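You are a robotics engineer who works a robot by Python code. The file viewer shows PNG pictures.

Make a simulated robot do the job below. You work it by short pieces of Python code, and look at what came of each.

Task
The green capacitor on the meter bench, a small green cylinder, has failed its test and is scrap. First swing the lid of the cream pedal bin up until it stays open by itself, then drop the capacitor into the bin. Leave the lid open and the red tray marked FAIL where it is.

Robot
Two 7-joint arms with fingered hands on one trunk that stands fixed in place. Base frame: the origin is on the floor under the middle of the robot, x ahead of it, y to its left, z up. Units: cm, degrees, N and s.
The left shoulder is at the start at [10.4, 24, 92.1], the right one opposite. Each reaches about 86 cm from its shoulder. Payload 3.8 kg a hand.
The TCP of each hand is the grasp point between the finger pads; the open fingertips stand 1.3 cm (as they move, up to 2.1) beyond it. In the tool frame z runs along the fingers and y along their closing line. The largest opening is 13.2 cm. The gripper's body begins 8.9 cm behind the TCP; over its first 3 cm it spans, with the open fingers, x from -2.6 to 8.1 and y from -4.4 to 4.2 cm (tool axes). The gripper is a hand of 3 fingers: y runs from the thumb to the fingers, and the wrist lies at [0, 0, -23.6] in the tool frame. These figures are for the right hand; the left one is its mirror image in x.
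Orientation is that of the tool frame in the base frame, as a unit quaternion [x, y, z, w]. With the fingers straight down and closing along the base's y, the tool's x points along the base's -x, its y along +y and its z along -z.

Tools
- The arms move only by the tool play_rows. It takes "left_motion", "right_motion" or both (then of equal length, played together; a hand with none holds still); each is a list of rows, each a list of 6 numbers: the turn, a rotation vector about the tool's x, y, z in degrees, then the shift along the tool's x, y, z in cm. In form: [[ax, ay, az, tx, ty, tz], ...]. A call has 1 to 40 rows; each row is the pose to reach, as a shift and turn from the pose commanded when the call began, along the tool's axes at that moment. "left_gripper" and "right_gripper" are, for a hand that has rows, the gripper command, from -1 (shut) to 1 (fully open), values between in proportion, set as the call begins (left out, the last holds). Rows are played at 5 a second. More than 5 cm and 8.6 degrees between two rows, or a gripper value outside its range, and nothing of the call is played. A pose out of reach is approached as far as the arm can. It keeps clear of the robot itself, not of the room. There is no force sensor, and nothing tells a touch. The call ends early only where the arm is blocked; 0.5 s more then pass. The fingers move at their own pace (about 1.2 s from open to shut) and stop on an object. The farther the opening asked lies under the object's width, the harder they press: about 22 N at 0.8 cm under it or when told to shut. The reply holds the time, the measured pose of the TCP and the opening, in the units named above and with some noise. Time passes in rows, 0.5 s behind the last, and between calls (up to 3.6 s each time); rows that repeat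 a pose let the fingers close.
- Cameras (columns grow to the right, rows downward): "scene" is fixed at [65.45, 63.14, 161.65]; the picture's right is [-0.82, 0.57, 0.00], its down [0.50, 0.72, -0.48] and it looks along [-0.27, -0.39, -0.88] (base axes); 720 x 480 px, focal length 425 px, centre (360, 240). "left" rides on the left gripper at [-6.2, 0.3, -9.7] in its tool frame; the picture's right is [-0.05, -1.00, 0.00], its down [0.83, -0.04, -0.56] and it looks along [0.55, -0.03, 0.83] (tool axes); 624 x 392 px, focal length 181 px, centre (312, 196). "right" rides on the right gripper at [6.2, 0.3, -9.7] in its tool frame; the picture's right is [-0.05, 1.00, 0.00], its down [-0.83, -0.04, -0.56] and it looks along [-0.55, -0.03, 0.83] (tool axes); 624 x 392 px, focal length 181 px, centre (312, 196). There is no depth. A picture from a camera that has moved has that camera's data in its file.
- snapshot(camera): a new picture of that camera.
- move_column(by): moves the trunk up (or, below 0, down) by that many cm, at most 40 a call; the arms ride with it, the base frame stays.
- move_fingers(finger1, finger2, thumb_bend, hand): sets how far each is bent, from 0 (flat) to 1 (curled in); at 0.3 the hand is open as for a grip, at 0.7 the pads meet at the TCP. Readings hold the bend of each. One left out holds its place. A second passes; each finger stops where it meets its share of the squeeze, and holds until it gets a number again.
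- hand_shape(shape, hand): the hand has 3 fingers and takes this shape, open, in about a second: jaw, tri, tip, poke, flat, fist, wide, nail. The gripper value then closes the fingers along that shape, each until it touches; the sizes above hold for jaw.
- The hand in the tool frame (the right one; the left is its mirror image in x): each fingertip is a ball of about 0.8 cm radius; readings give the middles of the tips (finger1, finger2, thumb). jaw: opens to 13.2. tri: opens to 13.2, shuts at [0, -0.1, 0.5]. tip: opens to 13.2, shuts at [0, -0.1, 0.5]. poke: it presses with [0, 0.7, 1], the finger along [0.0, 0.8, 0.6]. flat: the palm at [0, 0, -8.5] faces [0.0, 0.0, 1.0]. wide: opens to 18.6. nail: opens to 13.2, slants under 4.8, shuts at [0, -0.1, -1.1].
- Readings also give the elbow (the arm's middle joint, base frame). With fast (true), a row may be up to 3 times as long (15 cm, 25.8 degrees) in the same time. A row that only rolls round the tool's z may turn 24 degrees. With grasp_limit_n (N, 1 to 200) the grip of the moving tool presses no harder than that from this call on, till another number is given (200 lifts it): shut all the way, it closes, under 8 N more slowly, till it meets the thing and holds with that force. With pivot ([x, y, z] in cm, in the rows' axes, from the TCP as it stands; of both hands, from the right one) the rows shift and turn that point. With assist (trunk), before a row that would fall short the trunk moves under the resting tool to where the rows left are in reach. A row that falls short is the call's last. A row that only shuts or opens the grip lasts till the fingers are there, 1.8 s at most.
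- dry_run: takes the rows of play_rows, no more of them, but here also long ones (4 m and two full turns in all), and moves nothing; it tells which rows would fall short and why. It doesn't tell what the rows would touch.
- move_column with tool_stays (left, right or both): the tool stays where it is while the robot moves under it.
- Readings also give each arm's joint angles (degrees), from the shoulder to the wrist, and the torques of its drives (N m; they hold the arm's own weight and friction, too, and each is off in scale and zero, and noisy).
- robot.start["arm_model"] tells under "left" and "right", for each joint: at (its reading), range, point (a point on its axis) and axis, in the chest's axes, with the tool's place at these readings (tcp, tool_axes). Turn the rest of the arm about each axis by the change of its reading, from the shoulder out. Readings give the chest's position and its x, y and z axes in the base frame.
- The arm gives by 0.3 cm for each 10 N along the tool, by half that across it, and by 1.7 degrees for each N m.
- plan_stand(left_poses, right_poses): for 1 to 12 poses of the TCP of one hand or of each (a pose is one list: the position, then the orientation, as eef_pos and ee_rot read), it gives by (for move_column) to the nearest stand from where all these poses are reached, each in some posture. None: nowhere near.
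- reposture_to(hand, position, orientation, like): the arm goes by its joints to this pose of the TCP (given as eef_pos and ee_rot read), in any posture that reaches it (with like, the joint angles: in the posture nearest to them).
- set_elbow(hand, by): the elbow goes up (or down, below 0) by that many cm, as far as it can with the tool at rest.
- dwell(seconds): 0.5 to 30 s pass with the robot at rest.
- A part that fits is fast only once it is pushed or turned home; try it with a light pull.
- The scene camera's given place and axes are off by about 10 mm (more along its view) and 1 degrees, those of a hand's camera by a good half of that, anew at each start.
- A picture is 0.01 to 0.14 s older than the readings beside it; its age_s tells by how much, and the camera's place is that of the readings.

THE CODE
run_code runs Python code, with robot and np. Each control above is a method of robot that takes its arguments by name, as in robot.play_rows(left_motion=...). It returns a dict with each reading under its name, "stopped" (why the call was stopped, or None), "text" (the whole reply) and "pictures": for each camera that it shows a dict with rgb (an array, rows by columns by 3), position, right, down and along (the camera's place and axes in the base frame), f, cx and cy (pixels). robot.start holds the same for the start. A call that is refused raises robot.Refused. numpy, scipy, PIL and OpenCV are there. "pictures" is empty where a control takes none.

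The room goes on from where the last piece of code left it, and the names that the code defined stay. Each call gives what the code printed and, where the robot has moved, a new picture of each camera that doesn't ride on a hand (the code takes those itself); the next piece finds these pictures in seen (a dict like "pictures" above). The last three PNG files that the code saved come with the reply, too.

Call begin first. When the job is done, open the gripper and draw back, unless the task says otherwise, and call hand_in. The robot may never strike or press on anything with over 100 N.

Request:
begin()

```text
The code runs in /workdir/runs/start0.
clock: 0.0
left_eef_pos: [37.1, 42.12, 104.31]
left_ee_rot: [-0.001, 1.0, -0.001, 0.0]
left_width: 13.2
left_shape: jaw
left_bend: [0.3, 0.3, 0.3]
left_fingertips: [[-1.25, 7.49, 0.51], [1.23, 7.43, 0.5], [-0.06, -7.52, 0.37]]
left_joint angles: [61.0, 134.7, 3.3, 89.7, -46.7, 115.2, -71.5]
left_joint torques: [3.75, 10.93, 4.75, -3.11, 0.02, -0.04, 0.0]
left_elbow: [11.6, 48.05, 113.13]
right_eef_pos: [37.27, -0.36, 108.4]
right_ee_rot: [0.0, 1.0, 0.001, 0.001]
right_width: 13.2
right_shape: jaw
right_bend: [0.3, 0.3, 0.3]
right_fingertips: [[1.2, 7.37, 0.47], [-1.15, 7.34, 0.47], [0.04, -7.43, 0.4]]
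right_joint angles: [167.9, 45.0, -69.2, 82.4, 132.7, -115.2, -1.9]
right_joint torques: [10.68, 2.86, 4.28, -3.29, 0.01, -0.14, -0.03]
right_elbow: [33.92, -26.44, 117.69]
trunk travel left (down, up): [-22.9, 25.3]
chest position: [6.78, 0.07, 93.49]
chest axes: [[0.8036, 0.0, -0.5951], [0.0, 1.0, 0.0], [0.5951, 0.0, 0.8036]]
at 0 s; pictures: scene
```

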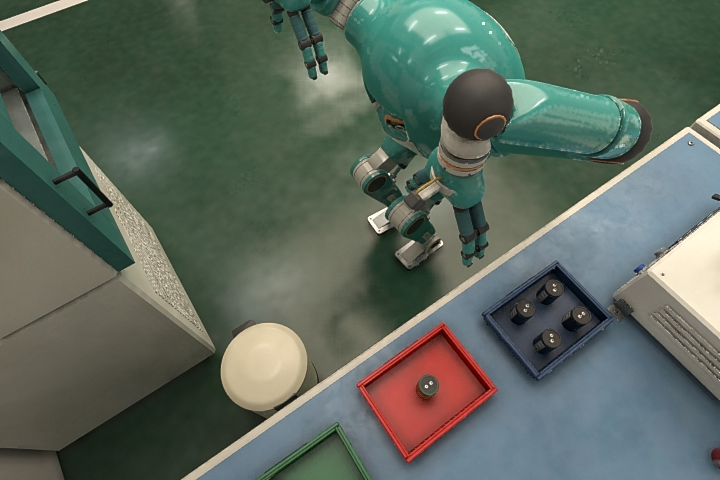

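```python
from PIL import Image
import json
print({k:(v if k not in('pictures',) else None) for k,v in robot.start.items() if k!='text'})
def save(p,name,scale=1):
    im=Image.fromarray(p['rgb'])
    if scale!=1: im=im.resize((int(im.width*scale),int(im.height*scale)),Image.LANCZOS)
    im.save(name)
L=robot.snapshot(camera='left'); R=robot.snapshot(camera='right')
print(L['text'])
pl=L['pictures']['left'];pr=R['pictures']['right']
save(pl,'l.png',2);save(pr,'r.png',2)
ps=robot.start['pictures']['scene']; save(ps,'s.png',2)
print({k:v for k,v in pl.items() if k!='rgb'})
print({k:v for k,v in ps.items() if k!='rgb'})
```

```text
{'stopped': None, 'clock': 0.0, 'left_eef_pos': [37.1, 42.12, 104.31], 'left_ee_rot': [-0.001, 1.0, -0.001, 0.0], 'left_width': 13.2, 'left_shape': 'jaw', 'left_bend': [0.3, 0.3, 0.3], 'left_fingertips': [[-1.25, 7.49, 0.51], [1.23, 7.43, 0.5], [-0.06, -7.52, 0.37]], 'left_joint angles': [61.0, 134.7, 3.3, 89.7, -46.7, 115.2, -71.5], 'left_joint torques': [3.75, 10.93, 4.75, -3.11, 0.02, -0.04, 0.0], 'left_elbow': [11.6, 48.05, 113.13], 'right_eef_pos': [37.27, -0.36, 108.4], 'right_ee_rot': [0.0, 1.0, 0.001, 0.001], 'right_width': 13.2, 'right_shape': 'jaw', 'right_bend': [0.3, 0.3, 0.3], 'right_fingertips': [[1.2, 7.37, 0.47], [-1.15, 7.34, 0.47], [0.04, -7.43, 0.4]], 'right_joint angles': [167.9, 45.0, -69.2, 82.4, 132.7, -115.2, -1.9], 'right_joint torques': [10.68, 2.86, 4.28, -3.29, 0.01, -0.14, -0.03], 'right_elbow': [33.92, -26.44, 117.69], 'trunk travel left (down, up)': [-22.9, 25.3], 'chest position': [6.78, 0.07, 93.49], 'chest axes': [[0.8036, 0.0, -0.5951], [0.0, 1.0, 0.0], [0.5951, 0.0, 0.8036]], 'pictures': None, 'arm_model': {'left': {'at': [61.0, 134.73, 3.34, 89.71, -46.69, 115.16, -71.51], 'range': [[-66.0, 170.0], [-23.0, 147.0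], [-147.0, 147.0], [2.0, 144.0], [-164.0, 164.0], [-115.0, 115.0], [-172.0, 172.0]], 'point': [[2.0, 17.39, 0.0], [3.78, 23.98, 1.0], [-0.13, 31.53, 5.61], [-7.96, 48.29, 18.87], [-5.0, 47.87, 28.39], [3.84, 42.06, 45.64], [7.11, 42.06, 41.22]], 'axis': [[0.0, -0.9553, -0.2955], [0.4849, -0.2585, 0.8355], [0.4044, -0.7808, -0.4762], [0.8024, 0.5528, -0.2249], [-0.4368, 0.2872, -0.8525], [0.2545, 0.9484, 0.1891], [-0.5952, -0.0004, 0.8036]], 'slides': [False, False, False, False, False, False, False], 'tcp': [17.91, 42.07, 26.65], 'tool_axes': [[-0.8036, -0.0001, -0.5952], [-0.0003, 1.0, 0.0003], [0.5952, 0.0004, -0.8036]]}, 'right': {'at': [167.94, 44.98, -69.22, 82.39, 132.69, -115.17, -1.89], 'range': [[-66.0, 170.0], [-23.0, 147.0], [-147.0, 147.0], [2.0, 144.0], [-164.0, 164.0], [-115.0, 115.0], [-172.0, 172.0]], 'point': [[2.0, -17.39, 0.0], [2.43, -23.1, 3.85], [4.21, -24.93, 13.18], [7.63, -26.44, 35.63], [6.09, -18.75, 41.79], [1.45, -0.44, 49.06], [4.73, -0.44, 44.64]], 'axis': [[0.0, -0.9553, 0.2955], [0.9779, -0.0617, -0.1996], [0.1848, -0.1898, 0.9643], [-0.9489, -0.2899, 0.1248], [-0.2291, 0.9047, 0.3593], [0.803, -0.0329, 0.5951], [0.5954, -0.0002, -0.8034]], 'slides': [False, False, False, False, False, False, False], 'tcp': [15.52, -0.45, 30.07], 'tool_axes': [[-0.8034, 0.0, -0.5954], [0.0001, 1.0, -0.0002], [0.5954, -0.0002, -0.8034]]}}}
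taken
{'position': array([ 43.3 ,  42.33, 114.06]), 'right': array([ 5.030e-02, -9.987e-01,  1.000e-04]), 'down': array([-0.8303, -0.0418,  0.5557]), 'along': array([-0.555 , -0.028 , -0.8313]), 'f': 180.6, 'cx': 312.0, 'cy': 196.0, 'age_s': 0.043}
{'position': array([ 65.45,  63.14, 161.65]), 'right': array([-0.8195,  0.5731,  0.    ]), 'down': array([ 0.5043,  0.721 , -0.4753]), 'along': array([-0.2724, -0.3895, -0.8798]), 'f': 424.6, 'cx': 360.0, 'cy': 240.0, 'age_s': 0.044}
at 0 s; pictures: l.png, r.png, s.png
```

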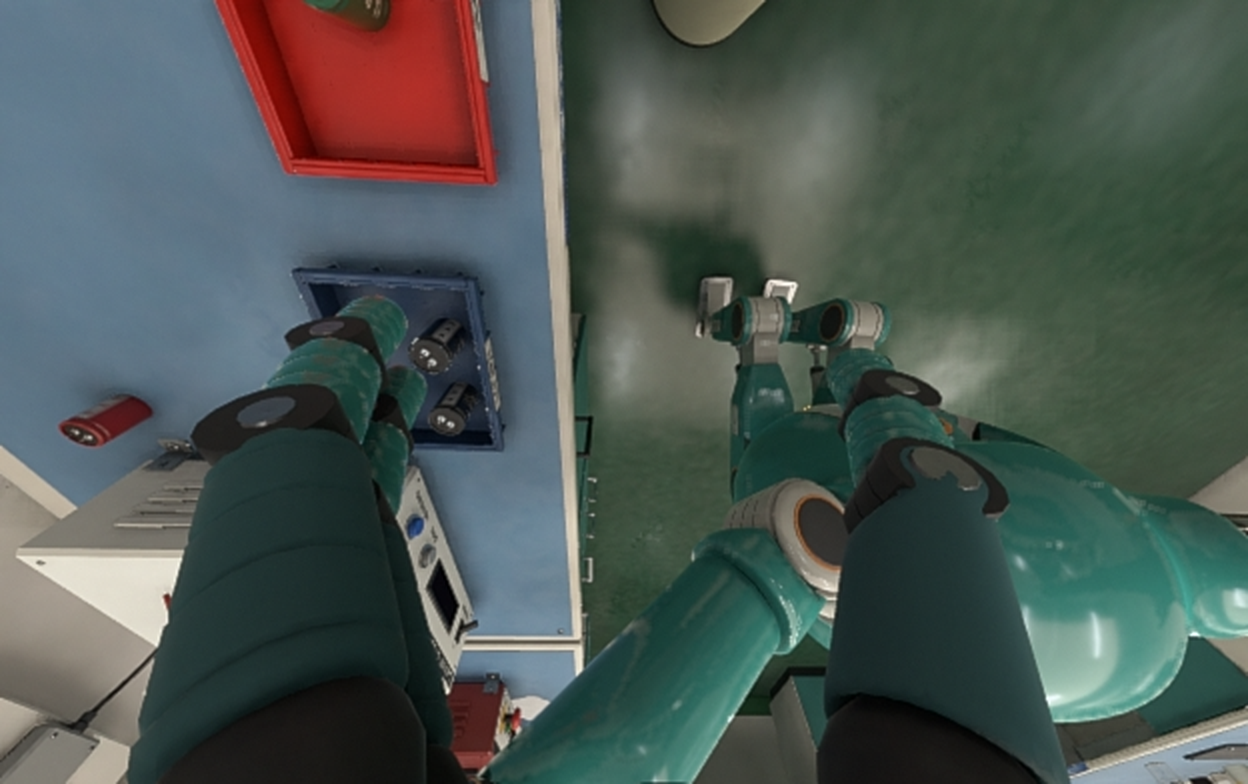

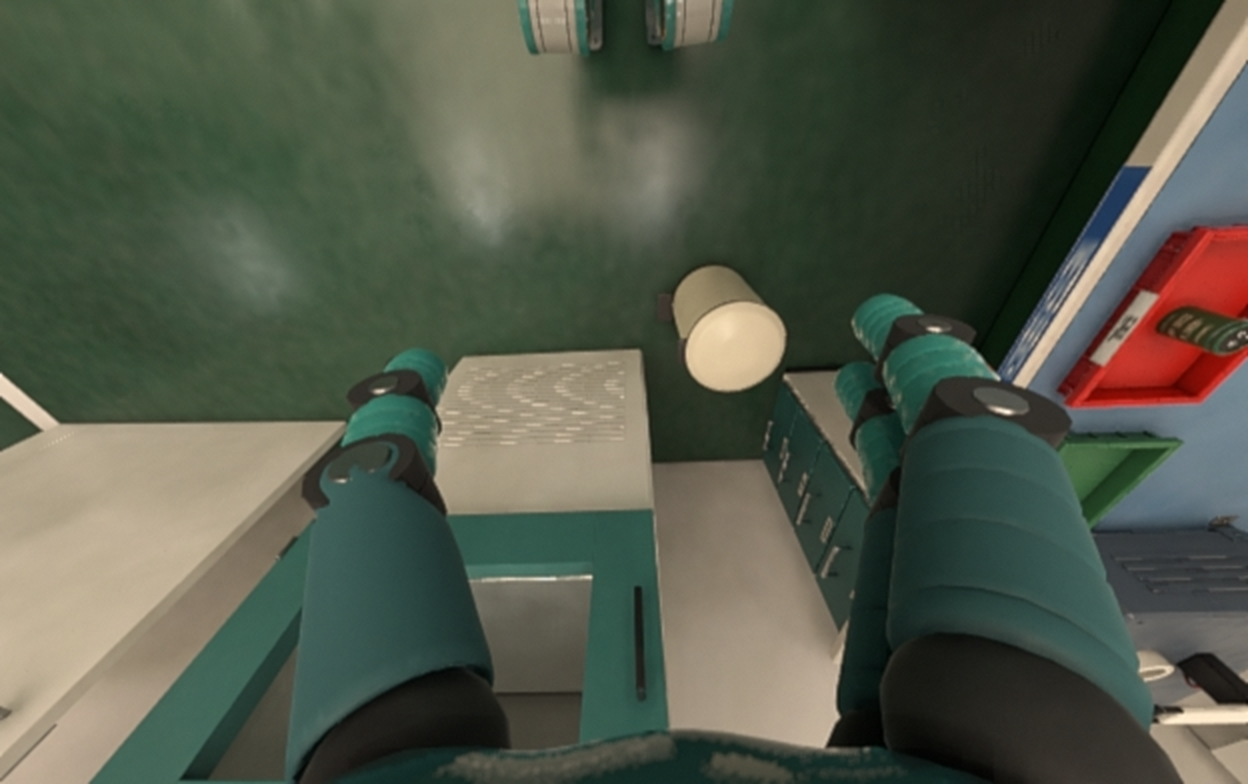

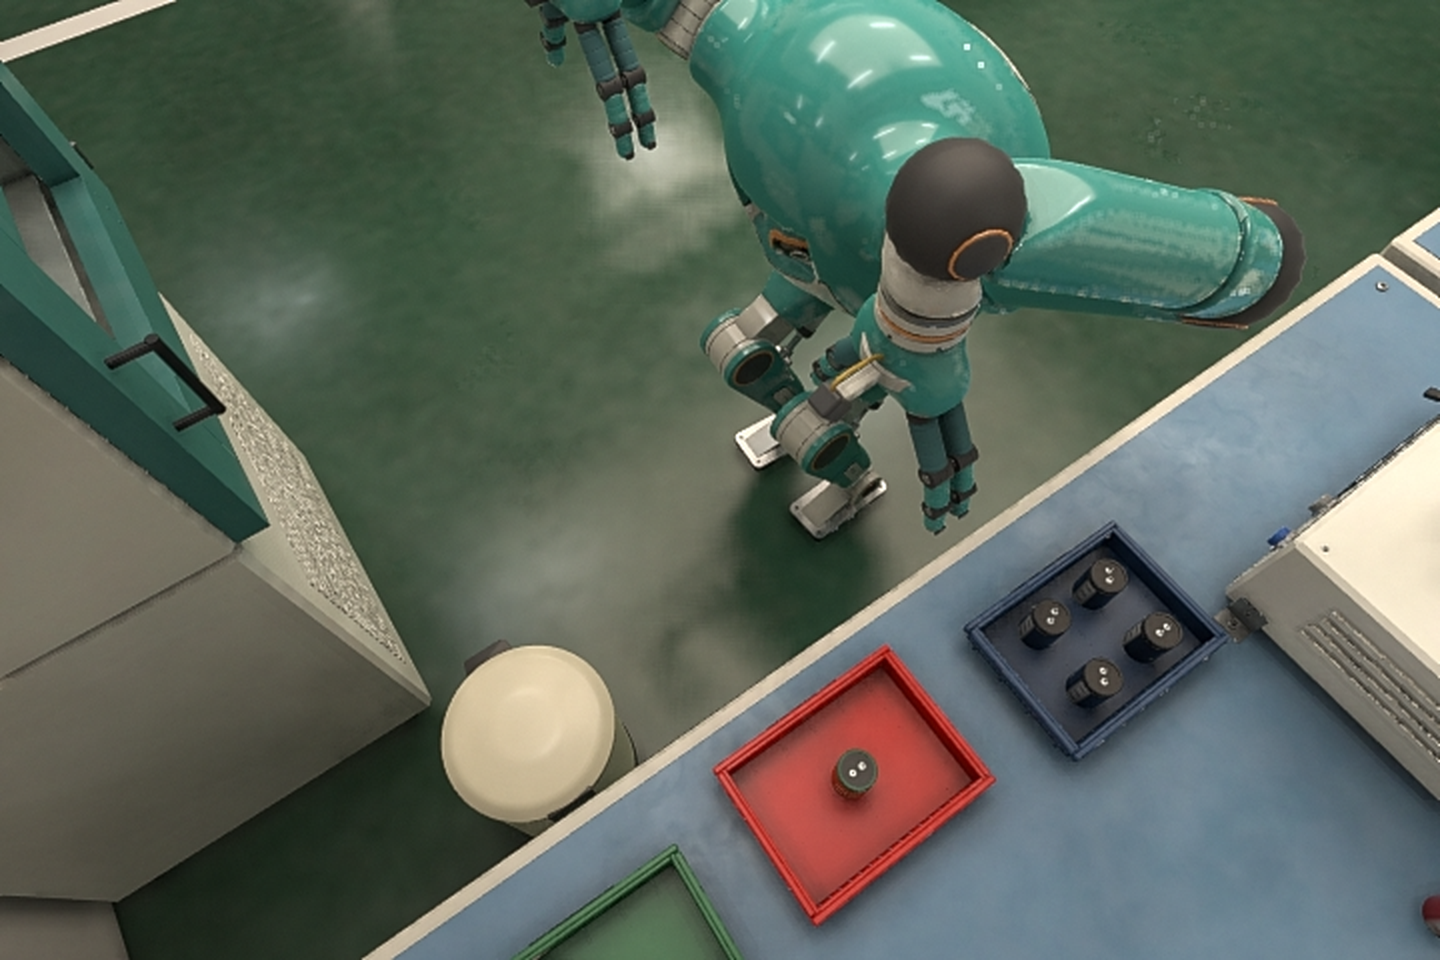

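```python
from scipy.spatial.transform import Rotation as Rot
def ray(p,u,v):
    d=np.array(p['along'])+ (u-p['cx'])/p['f']*np.array(p['right'])+(v-p['cy'])/p['f']*np.array(p['down'])
    return np.array(p['position'],float), d/np.linalg.norm(d)
def tri(*obs):
    A=np.zeros((3,3));b=np.zeros(3);rs=[]
    for p,u,v in obs:
        o,d=ray(p,u,v);M=np.eye(3)-np.outer(d,d);A+=M;b+=M@o;rs.append((o,M))
    x=np.linalg.solve(A,b)
    return x.round(2),[round(float(np.linalg.norm(M@(x-o))),2) for o,M in rs]
def onz(p,u,v,z):
    o,d=ray(p,u,v);return (o+d*(z-o[2])/d[2]).round(2)
def proj(p,X):
    r=np.array(X,float)-p['position'];z=r@p['along']
    return np.array([p['cx']+p['f']*(r@p['right'])/z,p['cy']+p['f']*(r@p['down'])/z])
def crop(p,box,name,scale=5):
    im=Image.fromarray(p['rgb']).crop(box);im=im.resize((im.width*scale,im.height*scale),Image.BICUBIC);im.save(name)
print('lid',tri((ps,264,366),(pr,367,173)))
print('pedal',tri((ps,243,328),(pr,332,153.5)))
print('cap top',tri((ps,428.5,385),(pr,622,168)))
print('tray corner',tri((ps,444,323),(pl,247,91),(pr,598,113.5)))
print('tray corner',tri((ps,497,389),(pl,143,86)))
print('tray corner',tri((ps,358,385),(pr,532,202)))
print('blue', tri((ps,482,315),(pl,240,138)), tri((ps,557,261),(pl,252,224)))
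print('cabinet corner floor',tri((ps,215,352),(pr,320,175)),onz(ps,215,352,0),onz(pr,320,175,0))
print('cabinet corner',tri((ps,118,273),(pr,326,255)))
crop(ps,(200,300,340,430),'c1.png',7);crop(pr,(310,115,410,215),'c2.png',9)
```

```text
lid (array([73.23, 25.49, 35.88]), [0.1, 0.1])
pedal (array([71.14,  7.57, 20.05]), [3.25, 3.25])
cap top (array([48.78, 59.37, 85.97]), [0.22, 0.22])
tray corner (array([39.51, 52.04, 82.58]), [1.3, 1.32, 0.37])
tray corner (array([39.95, 66.38, 84.58]), [1.0, 1.0])
tray corner (array([58.6 , 51.84, 82.71]), [0.51, 0.51])
blue (array([32.33, 54.86, 82.35]), [1.27, 1.27]) (array([10.1 , 55.67, 80.21]), [1.09, 1.09])
cabinet corner floor (array([87.17,  2.54,  8.15]), [0.36, 0.36]) [88.04 -0.39  0.  ] [91.67  2.5   0.  ]
cabinet corner (array([87.02,  1.66, 75.07]), [0.81, 0.81])
at 0 s; pictures: c1.png, c2.png
```

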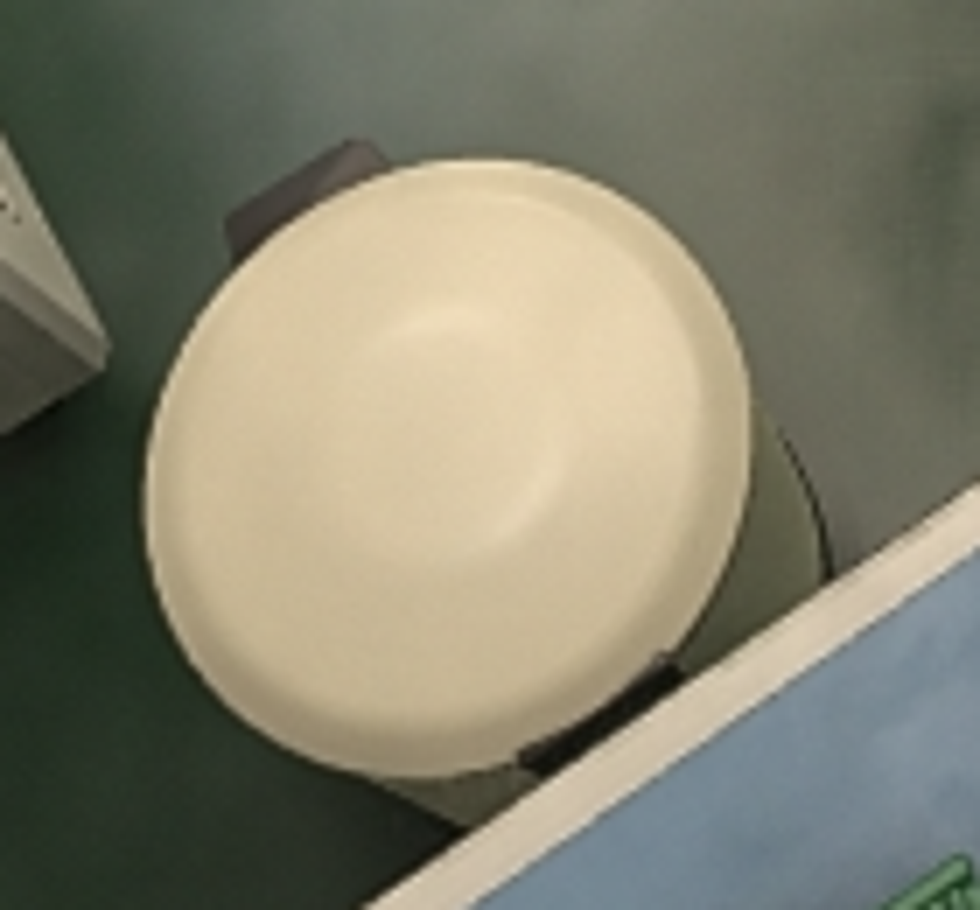

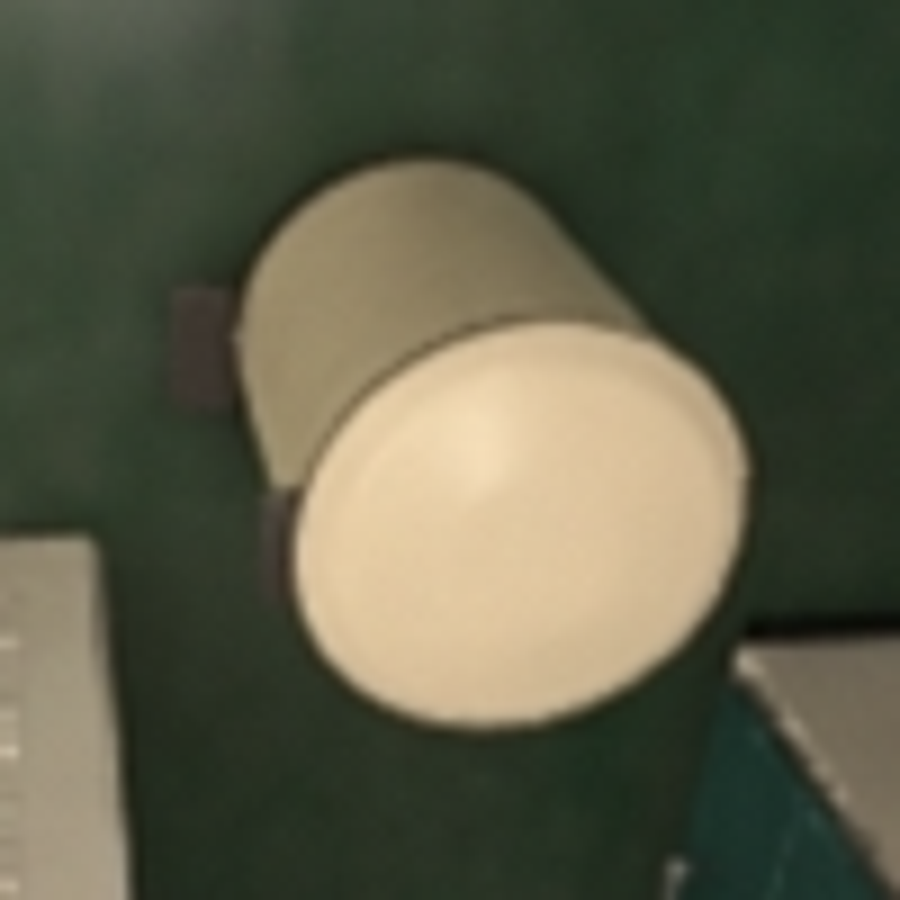

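```python
state={'r':robot.start}
def upd(r):
    if 'left_eef_pos' in r: state['r']=r
    return r
def pose(h):
    r=state['r'];return np.array(r[h+'_eef_pos'],float),Rot.from_quat(r[h+'_ee_rot'])
def show(r=None,hs=('left','right')):
    r=r or state['r']
    print('t',r['clock'],'stopped',r['stopped'],'chest',r['chest position'],r['chest axes'][0],r['trunk travel left (down, up)'])
    for h in hs:
        print(h,r[h+'_eef_pos'],r[h+'_ee_rot'],'w',r[h+'_width'],'el',r[h+'_elbow'],'\n   q',r[h+'_joint angles'],'tq',r[h+'_joint torques'])
def rows_for(h,wps,step=3.0,astep=6.0,start=None):
    p0,R0=start or pose(h);rows=[];pp,Rp=p0,R0
    for p,Rr in wps:
        p=np.array(p,float);Rr=Rr if Rr is not None else Rp
        dv=(Rp.inv()*Rr).as_rotvec()
        n=max(1,int(np.ceil(max(np.linalg.norm(p-pp)/step,np.degrees(np.linalg.norm(dv))/astep))))
        for i in range(1,n+1):
            pi=pp+(p-pp)*i/n;Ri=Rp*Rot.from_rotvec(dv*i/n)
            rows.append([float(x) for x in list(np.degrees((R0.inv()*Ri).as_rotvec()))+list(R0.inv().apply(pi-p0))])
        pp,Rp=p,Rr
    return rows
def go(h,wps,step=3.0,astep=6.0,grip=None,hold=0,**kw):
    rows=rows_for(h,wps,step,astep);rows+= [rows[-1]]*hold
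    assert len(rows)<=40,len(rows)
    a={h+'_motion':rows}
    if grip is not None:a[h+'_gripper']=grip
    r=upd(robot.play_rows(**a,**kw));show(r,(h,));return r
def dry(h,wps,step=4.5,astep=8):
    rows=rows_for(h,wps,step,astep)
    r=robot.dry_run(**{h+'_motion':rows});print(len(rows),r['text']);return r
def frame(z,y):
    z=np.array(z,float);z/=np.linalg.norm(z);y=np.array(y,float);y-=z*(y@z);y/=np.linalg.norm(y)
    return Rot.from_matrix(np.array([np.cross(y,z),y,z]).T)
def snap(c,name=None,scale=2):
    r=robot.snapshot(camera=c);p=r['pictures'][c]
    if name: save(p,name,scale)
    return p
DOWN=frame([0,0,-1],[0,1,0])
def P(p,R): return [float(x) for x in list(p)+list(R.as_quat())]
dry('right',[((52,3,72),DOWN)])
for nm,R_ in [('down',DOWN),('fwd',frame([1,0.3,-0.5],[0,0,1])),('y',frame([0.5,1,-0.3],[0,0,1])),('y-',frame([0.5,1,-0.3],[0,0,-1]))]:
    print(nm,'R',robot.plan_stand(right_poses=[P((73,11,35),R_)])['text'],'L',robot.plan_stand(left_poses=[P((73,11,35),R_)])['text'])
for pt in [(100,400),(181,480),(690,128),(400,333)]:
    print(pt,onz(ps,*pt,80))
```

```text
9 every row is in reach
right fingertips at the last pose, as now bent (base frame): [[50.7, 10.2, 71.5], [53.1, 10.2, 71.5], [51.9, -4.7, 71.6]]
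down R by: None L by: None
fwd R by: -20.0 L by: -20.0
y R by: -20.0 L by: None
y- R by: -20.0 L by: None
(100, 400) [97.79 27.   80.  ]
(181, 480) [90.91 47.25 80.  ]
(690, 128) [-47.36  48.61  80.  ]
(400, 333) [45.6 48.4 80. ]
at 0 s; pictures: scene
```

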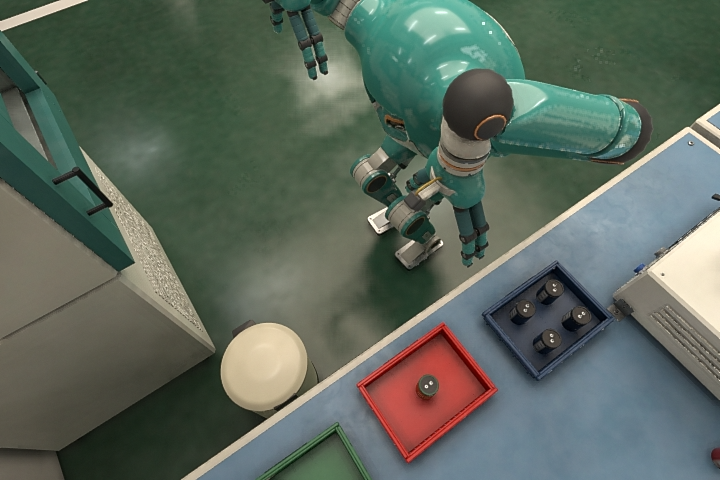

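```python
go('right',[((50,0,100),DOWN),((52,3,75),DOWN)],step=3)
pr2=snap('right','r.png')
```

```text
t 3.5 stopped None chest [6.75, 0.07, 93.5] [0.804, 0.0, -0.5946] [-22.9, 25.3]
right [51.73, 2.79, 75.07] [0.0, 1.0, 0.001, 0.001] w 13.2 el [43.16, -25.47, 100.6] 
   q [135.0, 39.2, -84.6, 89.6, 101.7, -85.4, -11.1] tq [14.84, 4.6, 6.21, -1.21, -0.09, -0.05, 0.01]
at 4 s; pictures: scene, r.png
```

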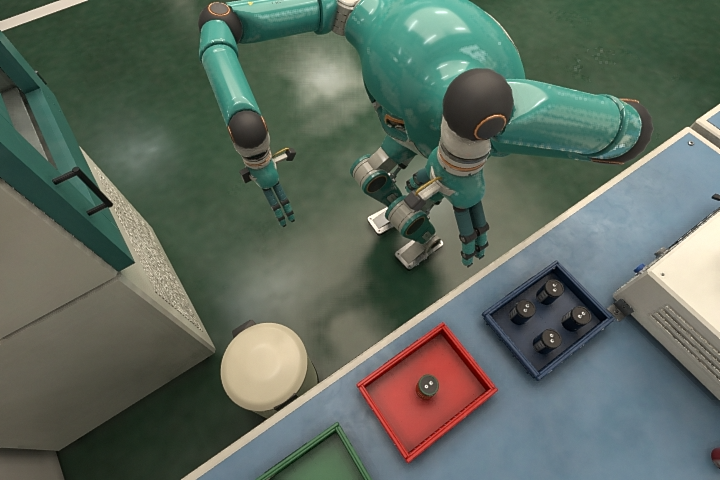

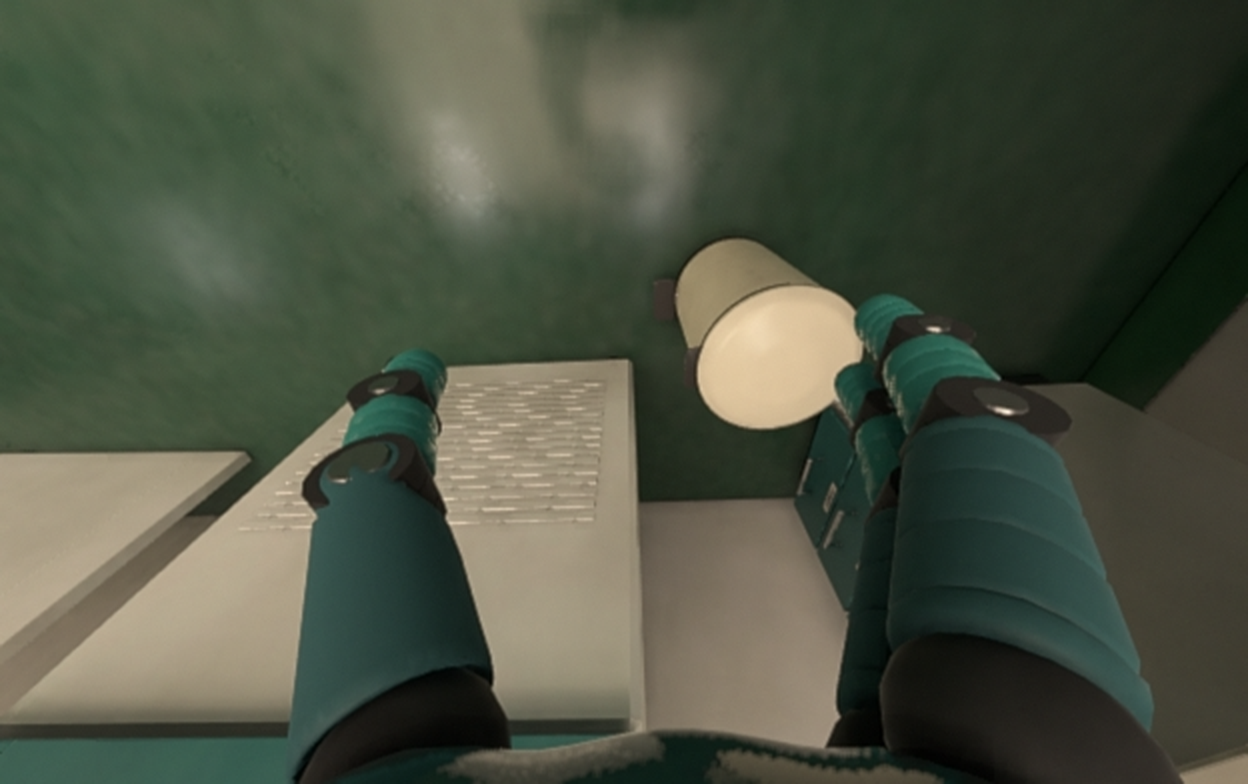

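```python
go('left',[((38,30,106),DOWN)],step=3)
pl2=snap('left','l.png')
r=upd(robot.move_column(by=-8));show(r)
```

```text
t 5.0 stopped None chest [6.76, 0.09, 93.45] [0.8037, -0.0001, -0.595] [-22.9, 25.3]
left [37.82, 29.96, 105.8] [-0.001, 1.0, 0.0, 0.0] w 13.2 el [14.01, 43.19, 117.78] 
   q [43.8, 143.5, 24.3, 92.3, -34.8, 108.9, -57.0] tq [5.29, 7.74, 3.49, -3.88, 0.0, -0.1, -0.05]
t 7.2 stopped None chest [9.13, 0.02, 85.18] [0.7498, 0.0, -0.6617] [-14.9, 33.3]
left [37.97, 29.96, 97.96] [0.0, 1.0, -0.001, 0.002] w 13.2 el [17.19, 45.77, 106.97] 
   q [48.8, 138.0, 32.8, 94.6, -37.4, 114.6, -48.9] tq [4.67, 9.34, 4.06, -3.8, 0.03, 0.03, -0.01]
right [51.96, 2.75, 67.06] [-0.001, 1.0, -0.003, -0.002] w 13.2 el [45.89, -25.21, 81.76] 
   q [120.8, 34.3, -56.4, 93.9, 83.7, -108.4, -6.0] tq [15.75, 3.75, 6.1, 0.33, 0.03, -0.13, -0.04]
at 7 s; pictures: scene, l.png
```

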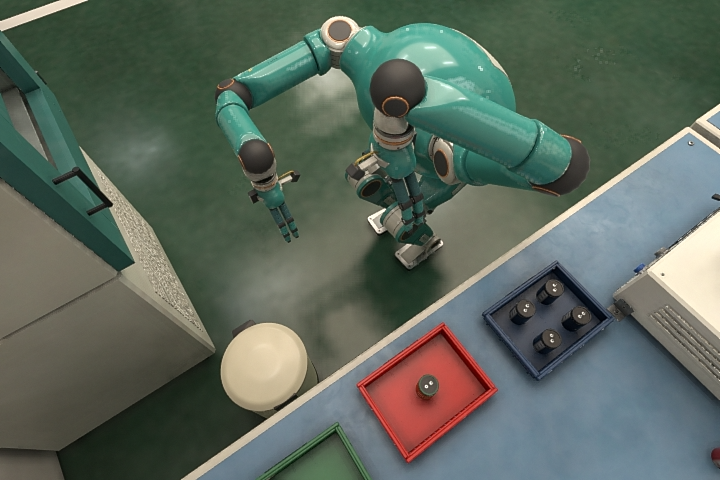

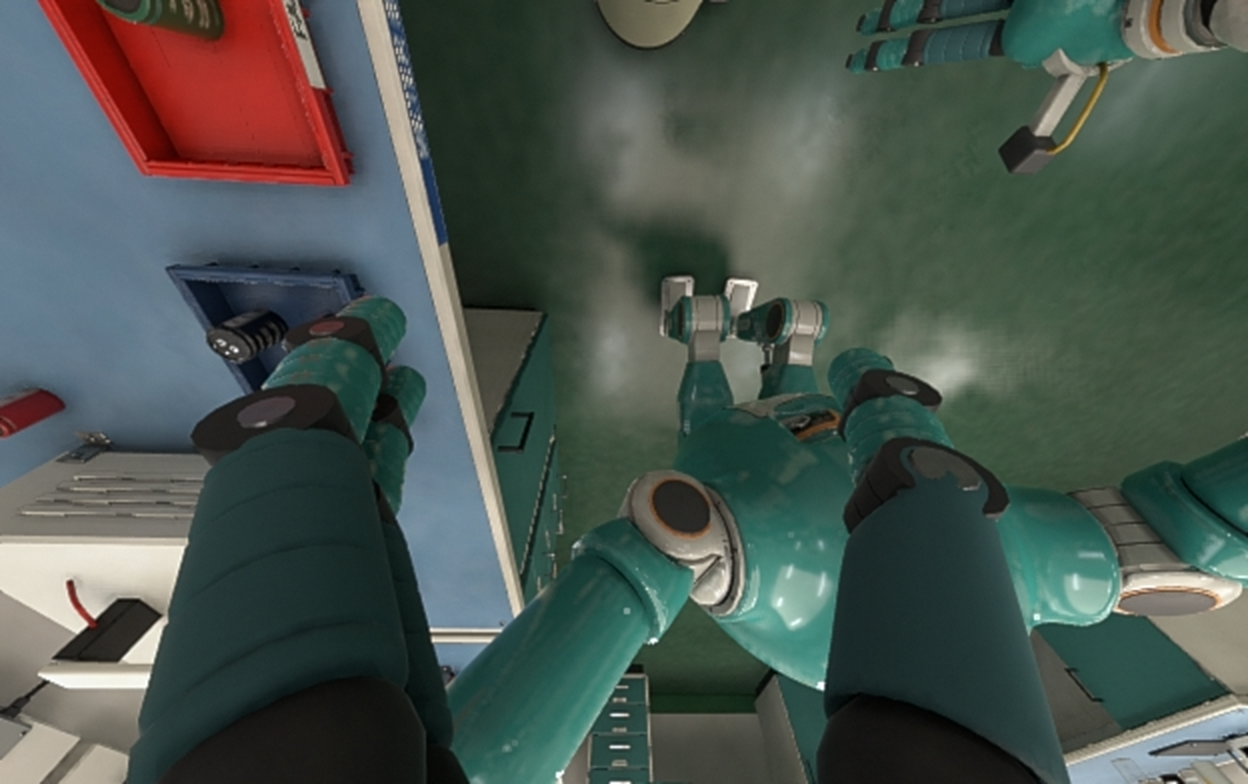

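```python
AM=robot.start['arm_model']
def chest(r=None):
    r=r or state['r'];return np.array(r['chest position'],float),np.array(r['chest axes'],float).T
def fk(h,q,ch=None):
    m=AM[h];cp,cR=ch or chest()
    Rm=np.eye(3);t=np.zeros(3);pts=[]
    for i in range(7):
        p=np.array(m['point'][i]);a=np.array(m['axis'][i]);a=a/np.linalg.norm(a)
        pts.append(Rm@p+t)
        Ri=Rot.from_rotvec(a*np.radians(q[i]-m['at'][i])).as_matrix()
        t=t+Rm@(p-Ri@p);Rm=Rm@Ri
    tcp=Rm@np.array(m['tcp'])+t;TR=Rm@np.array(m['tool_axes']).T
    return cp+cR@tcp,Rot.from_matrix(cR@TR),np.array([cp+cR@p for p in pts])
for h in('left','right'):
    p,Rr,pts=fk(h,state['r'][h+'_joint angles']);print(p.round(1),Rr.as_quat().round(3));print(pts.round(1))
Rpark=frame([0.85,-0.1,-0.5],[0,1,0])
dry('left',[((55,24,108),Rpark)])
```

```text
[38.1 29.9 97.9] [ 0.001  1.    -0.     0.002]
[[ 10.6  17.4  83.9]
 [ 12.2  24.1  83.3]
 [ 13.1  31.1  90. ]
 [ 17.2  45.7 106.9]
 [ 24.2  42.  113. ]
 [ 38.   29.9 121.5]
 [ 38.   29.9 116. ]]
[52.   2.8 67. ] [ 0.001  1.    -0.003 -0.001]
[[ 10.6 -17.4  83.9]
 [ 13.9 -23.4  84.9]
 [ 23.4 -24.7  83.7]
 [ 46.1 -25.   81.7]
 [ 50.  -16.2  84.3]
 [ 52.    2.9  90.6]
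 [ 52.    2.9  85.1]]
8 every row is in reach
left fingertips at the last pose, as now bent (base frame): [[56.7, 31.2, 108.3], [55.5, 31.2, 106.2], [54.7, 16.4, 108.0]]
at 7 s; pictures: scene
```

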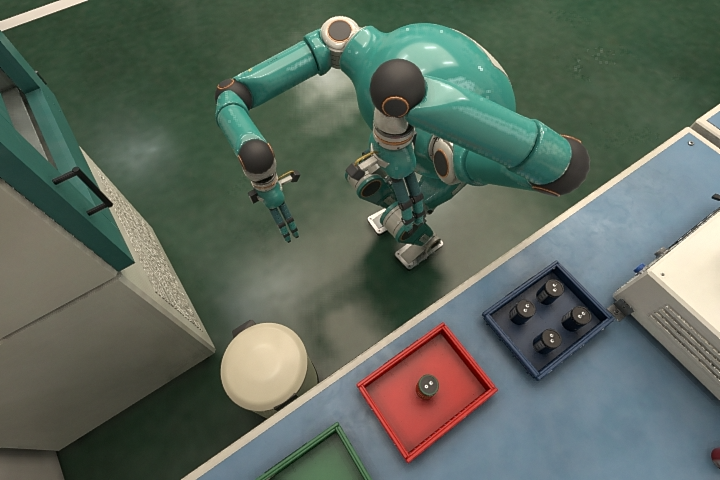

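```python
r=dry('left',[((55,25,103),frame([0.5,-0.05,-0.85],[0,1,0])),((68,21,102),Rpark)])
if 'every row' in r['text']:
    go('left',[((55,25,103),frame([0.5,-0.05,-0.85],[0,1,0])),((68,21,102),Rpark)],step=2.5,astep=5)
    pl3=snap('left','l.png')
```

```text
9 every row is in reach
left fingertips at the last pose, as now bent (base frame): [[69.7, 28.2, 102.2], [68.5, 28.2, 100.1], [67.7, 13.4, 101.9]]
t 10.5 stopped None chest [9.08, 0.02, 85.18] [0.7493, 0.0, -0.6622] [-14.9, 33.3]
left [67.88, 20.88, 101.7] [0.027, 0.868, -0.04, 0.494] w 13.2 el [25.51, 41.89, 107.01] 
   q [18.3, 143.6, 49.6, 91.4, -83.9, 53.6, -39.7] tq [9.02, 5.57, 5.17, -3.76, -0.51, -0.6, 0.03]
at 10 s; pictures: scene, l.png
```

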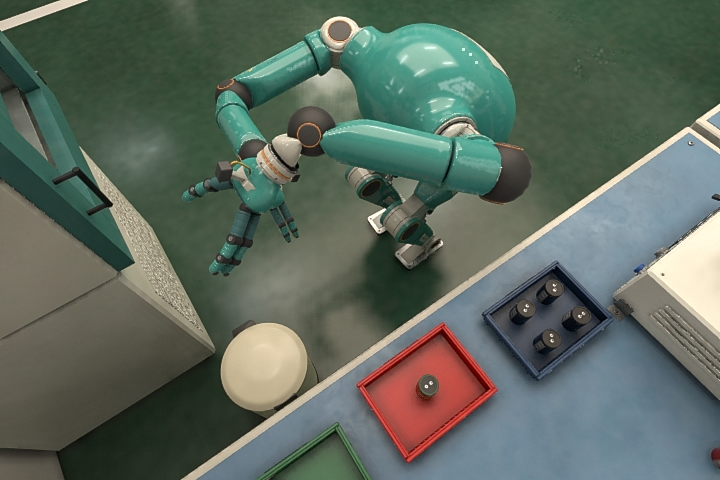

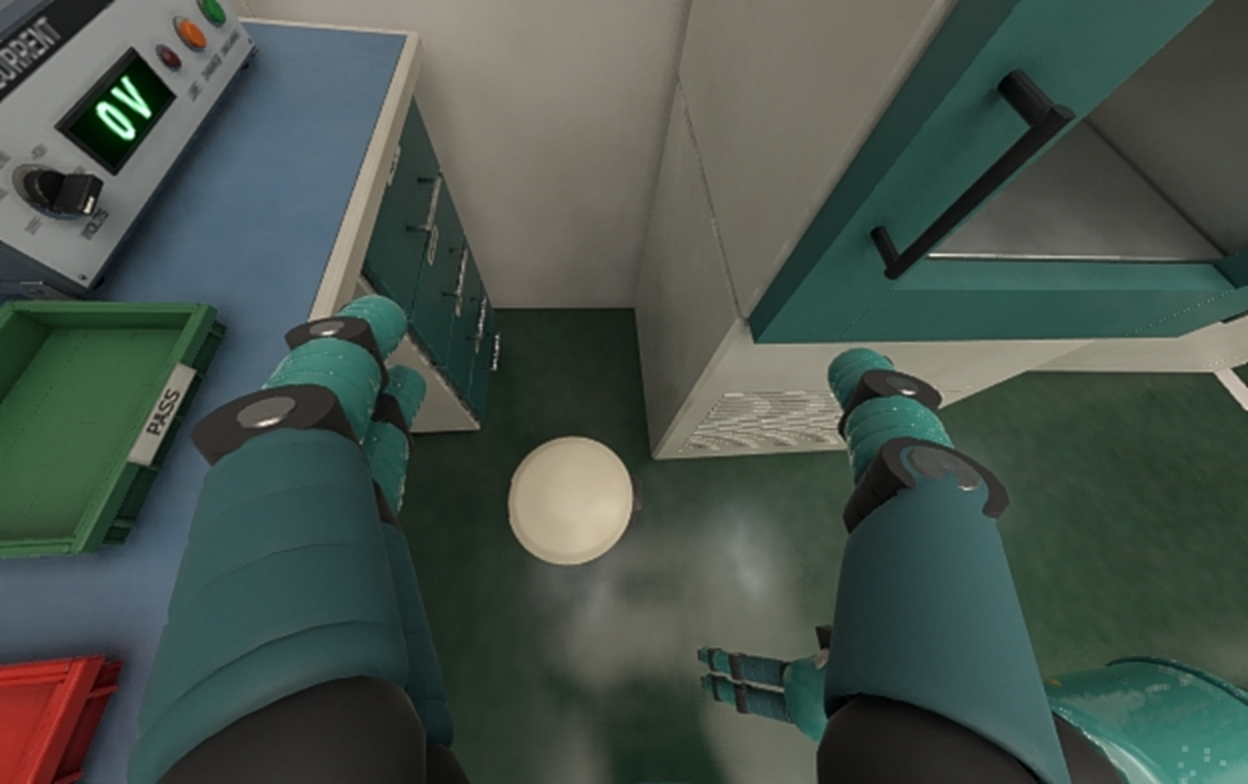

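```python
Rr1=frame([0.7,0.1,-0.7],[0,1,0])
go('right',[((58,0,64),Rr1)],step=2.5,astep=5)
r=upd(robot.move_column(by=-13,tool_stays='both'));show(r)
pr3=snap('right','r.png');pl4=snap('left');ps4=snap('scene')
crop(pl4,(240,205,335,295),'c1.png',9)
```

```text
t 12.8 stopped None chest [8.93, 0.09, 85.31] [0.7502, 0.0001, -0.6613] [-14.9, 33.3]
right [57.85, -0.07, 63.9] [-0.018, 0.923, 0.048, 0.381] w 13.2 el [44.85, -32.11, 81.28] 
   q [118.1, 47.1, -76.3, 122.8, 37.5, -92.3, 9.5] tq [13.78, 3.15, 6.0, 0.36, -0.75, -0.26, 0.02]
t 14.9 stopped None chest [12.24, -0.03, 74.92] [0.6836, 0.0, -0.7299] [-5.1, 43.1]
left [67.83, 20.91, 101.71] [0.027, 0.868, -0.04, 0.494] w 13.2 el [29.44, 40.13, 96.7] 
   q [19.7, 146.6, 69.9, 75.1, -82.8, 72.8, -50.8] tq [8.88, 4.82, 4.37, -2.85, -0.37, -0.72, 0.02]
right [57.81, 0.04, 63.96] [-0.018, 0.922, 0.049, 0.385] w 13.2 el [48.18, -31.12, 75.68] 
   q [132.5, 48.6, -65.9, 128.1, 51.7, -103.7, 8.3] tq [12.59, 2.55, 5.77, -0.95, -0.74, -0.12, -0.01]
at 15 s; pictures: scene, r.png, c1.png
```

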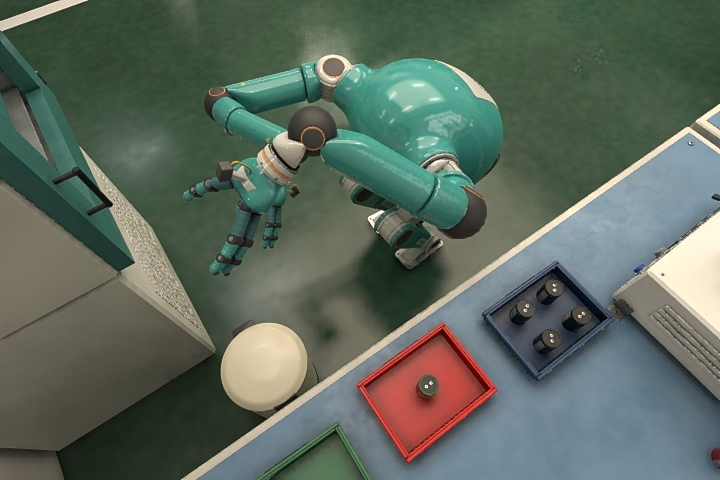

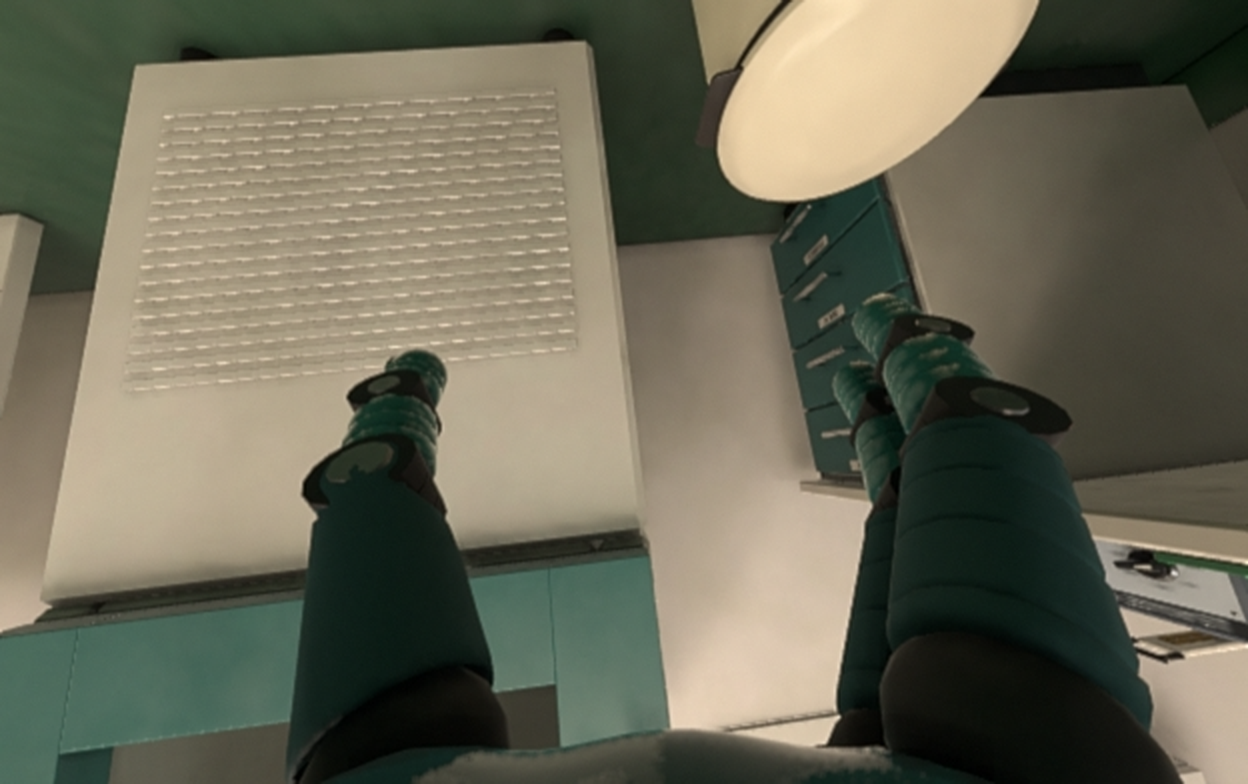

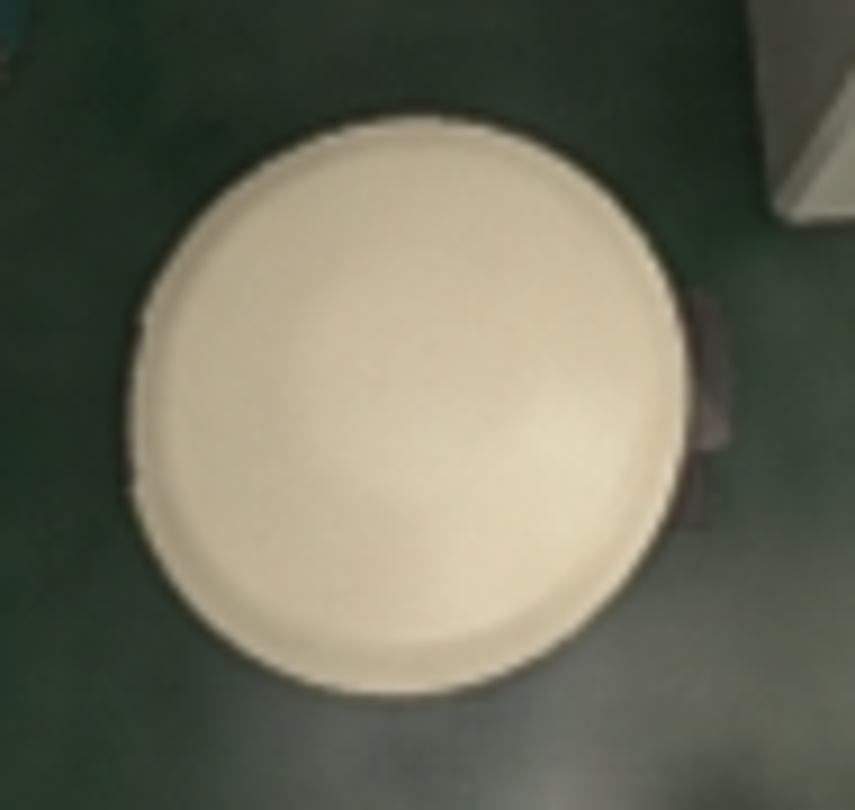

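```python
import cv2
from scipy.optimize import least_squares
# hand-picked rim points (pixel coordinates)
E=[]
E.append((ps,[(200+x/7,300+y/7) for x,y in [(480,158),(620,192),(715,290),(752,420),(735,540),(680,645),(420,777),(300,755),(190,665),(143,510),(170,370),(280,222)]]))
E.append((pr,[(310+x/9,115+y/9) for x,y in [(550,322),(680,360),(748,480),(700,620),(600,700),(480,728),(350,675),(297,550),(350,425),(440,350)]]))
E.append((pr2,[(x/2,y/2) for x,y in [(795,286),(840,297),(765,429),(715,410),(697,370),(715,325),(755,295),(820,412)]]))
E.append((pl4,[(240+x/9,205+y/9) for x,y in [(420,115),(580,165),(690,390),(640,570),(520,665),(390,696),(220,630),(130,420),(170,265),(280,155)]]))
E.append((pr3,[(x/2,y/2) for x,y in [(717,150),(735,187),(785,202),(860,183),(940,133),(1000,68),(1030,20),(730,95),(760,42)]]))
def res(v):
    out=[]
    for p,pts in E:
        for u,w in pts:
            o,d=ray(p,u,w);X=o+d*(v[2]-o[2])/d[2];out.append(np.hypot(X[0]-v[0],X[1]-v[1])-v[3])
    return np.array(out)
s=least_squares(res,[73,25,36,12]);print(s.x.round(2),res(s.x).round(1))
E_all=E
for idx in ([1,2,4],[0,3],[2,3,4]):
    E=[E_all[i] for i in idx];s2=least_squares(res,[73,25,36,12]);print(idx,s2.x.round(2),np.std(res(s2.x)).round(2))
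E=E_all
print('tab near',tri((ps,200+355/7,300+140/7),(pl4,240+728/9,205+447/9),(pr3,714/2,75/2),(pr2,688/2,349/2)))
print('tab far',tri((ps,200+224/7,300+218/7),(pl4,240+718/9,205+290/9),(pr3,696/2,146/2),(pr2,685/2,385/2)))
print('hinge',onz(ps,200+668/7,300+655/7,35.5),onz(ps,200+520/7,300+755/7,35.5))
crop(pr3,(330,0,420,110),'c1.png',8)
```

```text
[74.18 25.43 36.24 12.52] [ 0.9  1.3  1.3  1.1  0.8  0.5 -0.7 -1.  -1.2 -1.1 -0.7  0.3  0.   0.1
  0.3  0.4  0.4  0.3 -0.4 -0.4 -0.5 -0.1 -0.2 -0.2  0.1 -0.5 -0.2  0.
 -0.1  0.3  1.6  1.5  0.2 -0.4 -1.2 -1.3 -1.2 -0.4  0.5  1.3  0.  -0.3
 -0.3 -0.  -0.2 -0.7 -0.6  0.2  0.5]
[1, 2, 4] [74.83 26.02 35.31 12.72] 0.22
[0, 3] [73.86 25.65 38.46 12.33] 0.97
[2, 3, 4] [75.22 25.68 35.34 12.7 ] 0.46
tab near (array([70.86, 11.25, 36.  ]), [1.07, 1.4, 0.28, 0.32])
tab far (array([77.4 , 11.17, 36.25]), [1.36, 1.86, 0.23, 0.39])
hinge [69.6  37.25 35.5 ] [76.37 37.13 35.5 ]
at 15 s; pictures: c1.png
```

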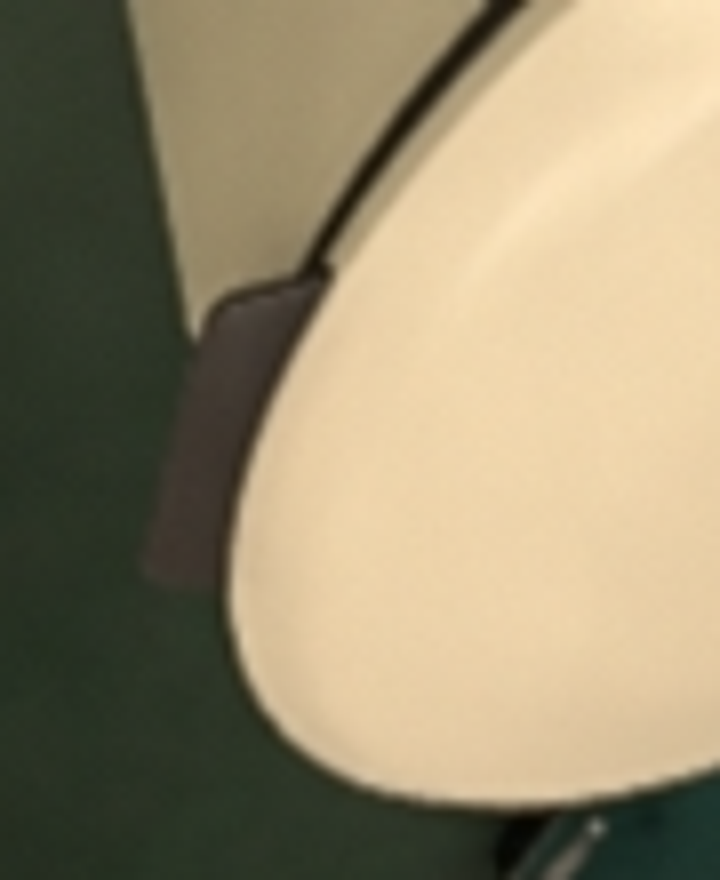

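```python
Ra=frame([0.6,0.55,-0.58],[0,0,1]);Rb=frame([0.62,0.74,-0.27],[0,0,1])
def slerp(A,B,t): return A*Rot.from_rotvec((A.inv()*B).as_rotvec()*t)
wps=[((62,0,50),Ra),((66,2,38),Ra),((73,11.5,33),Ra)]
for th in (15,30,45,60,75,92):
    t=th/92;rad=26-4*t
    wps.append(((73-4*t,38.3-rad*np.cos(np.radians(th)),34.5+rad*np.sin(np.radians(th))),slerp(Ra,Rb,t)))
r=dry('right',wps)
```

```text
27 every row is in reach
right fingertips at the last pose, as now bent (base frame): [[69.8, 41.7, 63.3], [71.7, 40.2, 63.3], [68.0, 37.8, 49.0]]
at 15 s; pictures: scene
```

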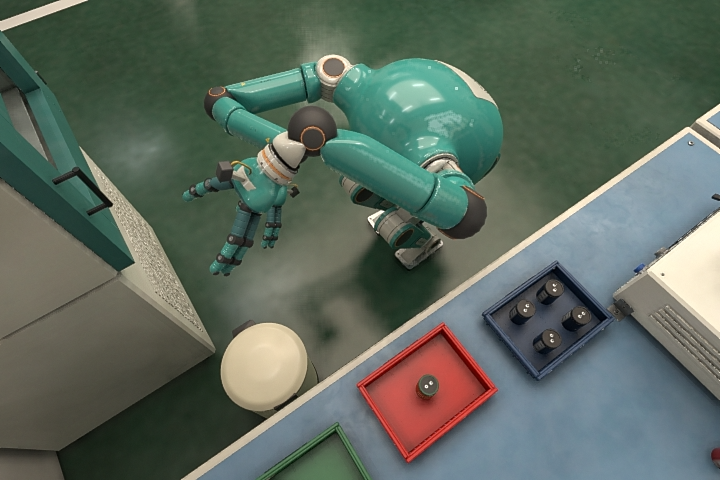

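```python
go('right',[((62,0,50),Ra),((65,2,42),Ra)],step=2.5,astep=5)
pr4=snap('right')
r=upd(robot.hand_shape(shape='poke',hand='right'));print(r['right_fingertips'],r['right_bend'],r['right_width'])
pr5=snap('right','r.png');pl5=snap('left');crop(pl5,(240,190,440,340),'c1.png',6)
save(pr4,'r0.png',2)
```

```text
t 18.9 stopped None chest [12.21, -0.11, 74.78] [0.6822, 0.0, -0.7311] [-5.1, 43.1]
right [64.95, 1.88, 41.97] [0.357, 0.815, 0.417, 0.185] w 13.2 el [39.18, -38.48, 55.38] 
   q [86.6, 50.2, -54.2, 109.6, 24.8, -47.9, 40.6] tq [11.24, 5.11, 6.02, 3.22, -0.47, 0.44, 0.02]
[[1.22, 1.43, -1.72], [-1.24, 1.47, -1.88], [-0.03, 2.83, -1.3]] [0.73, 0.73, 1.0] 0.0
at 21 s; pictures: scene, r.png, c1.png, r0.png
```

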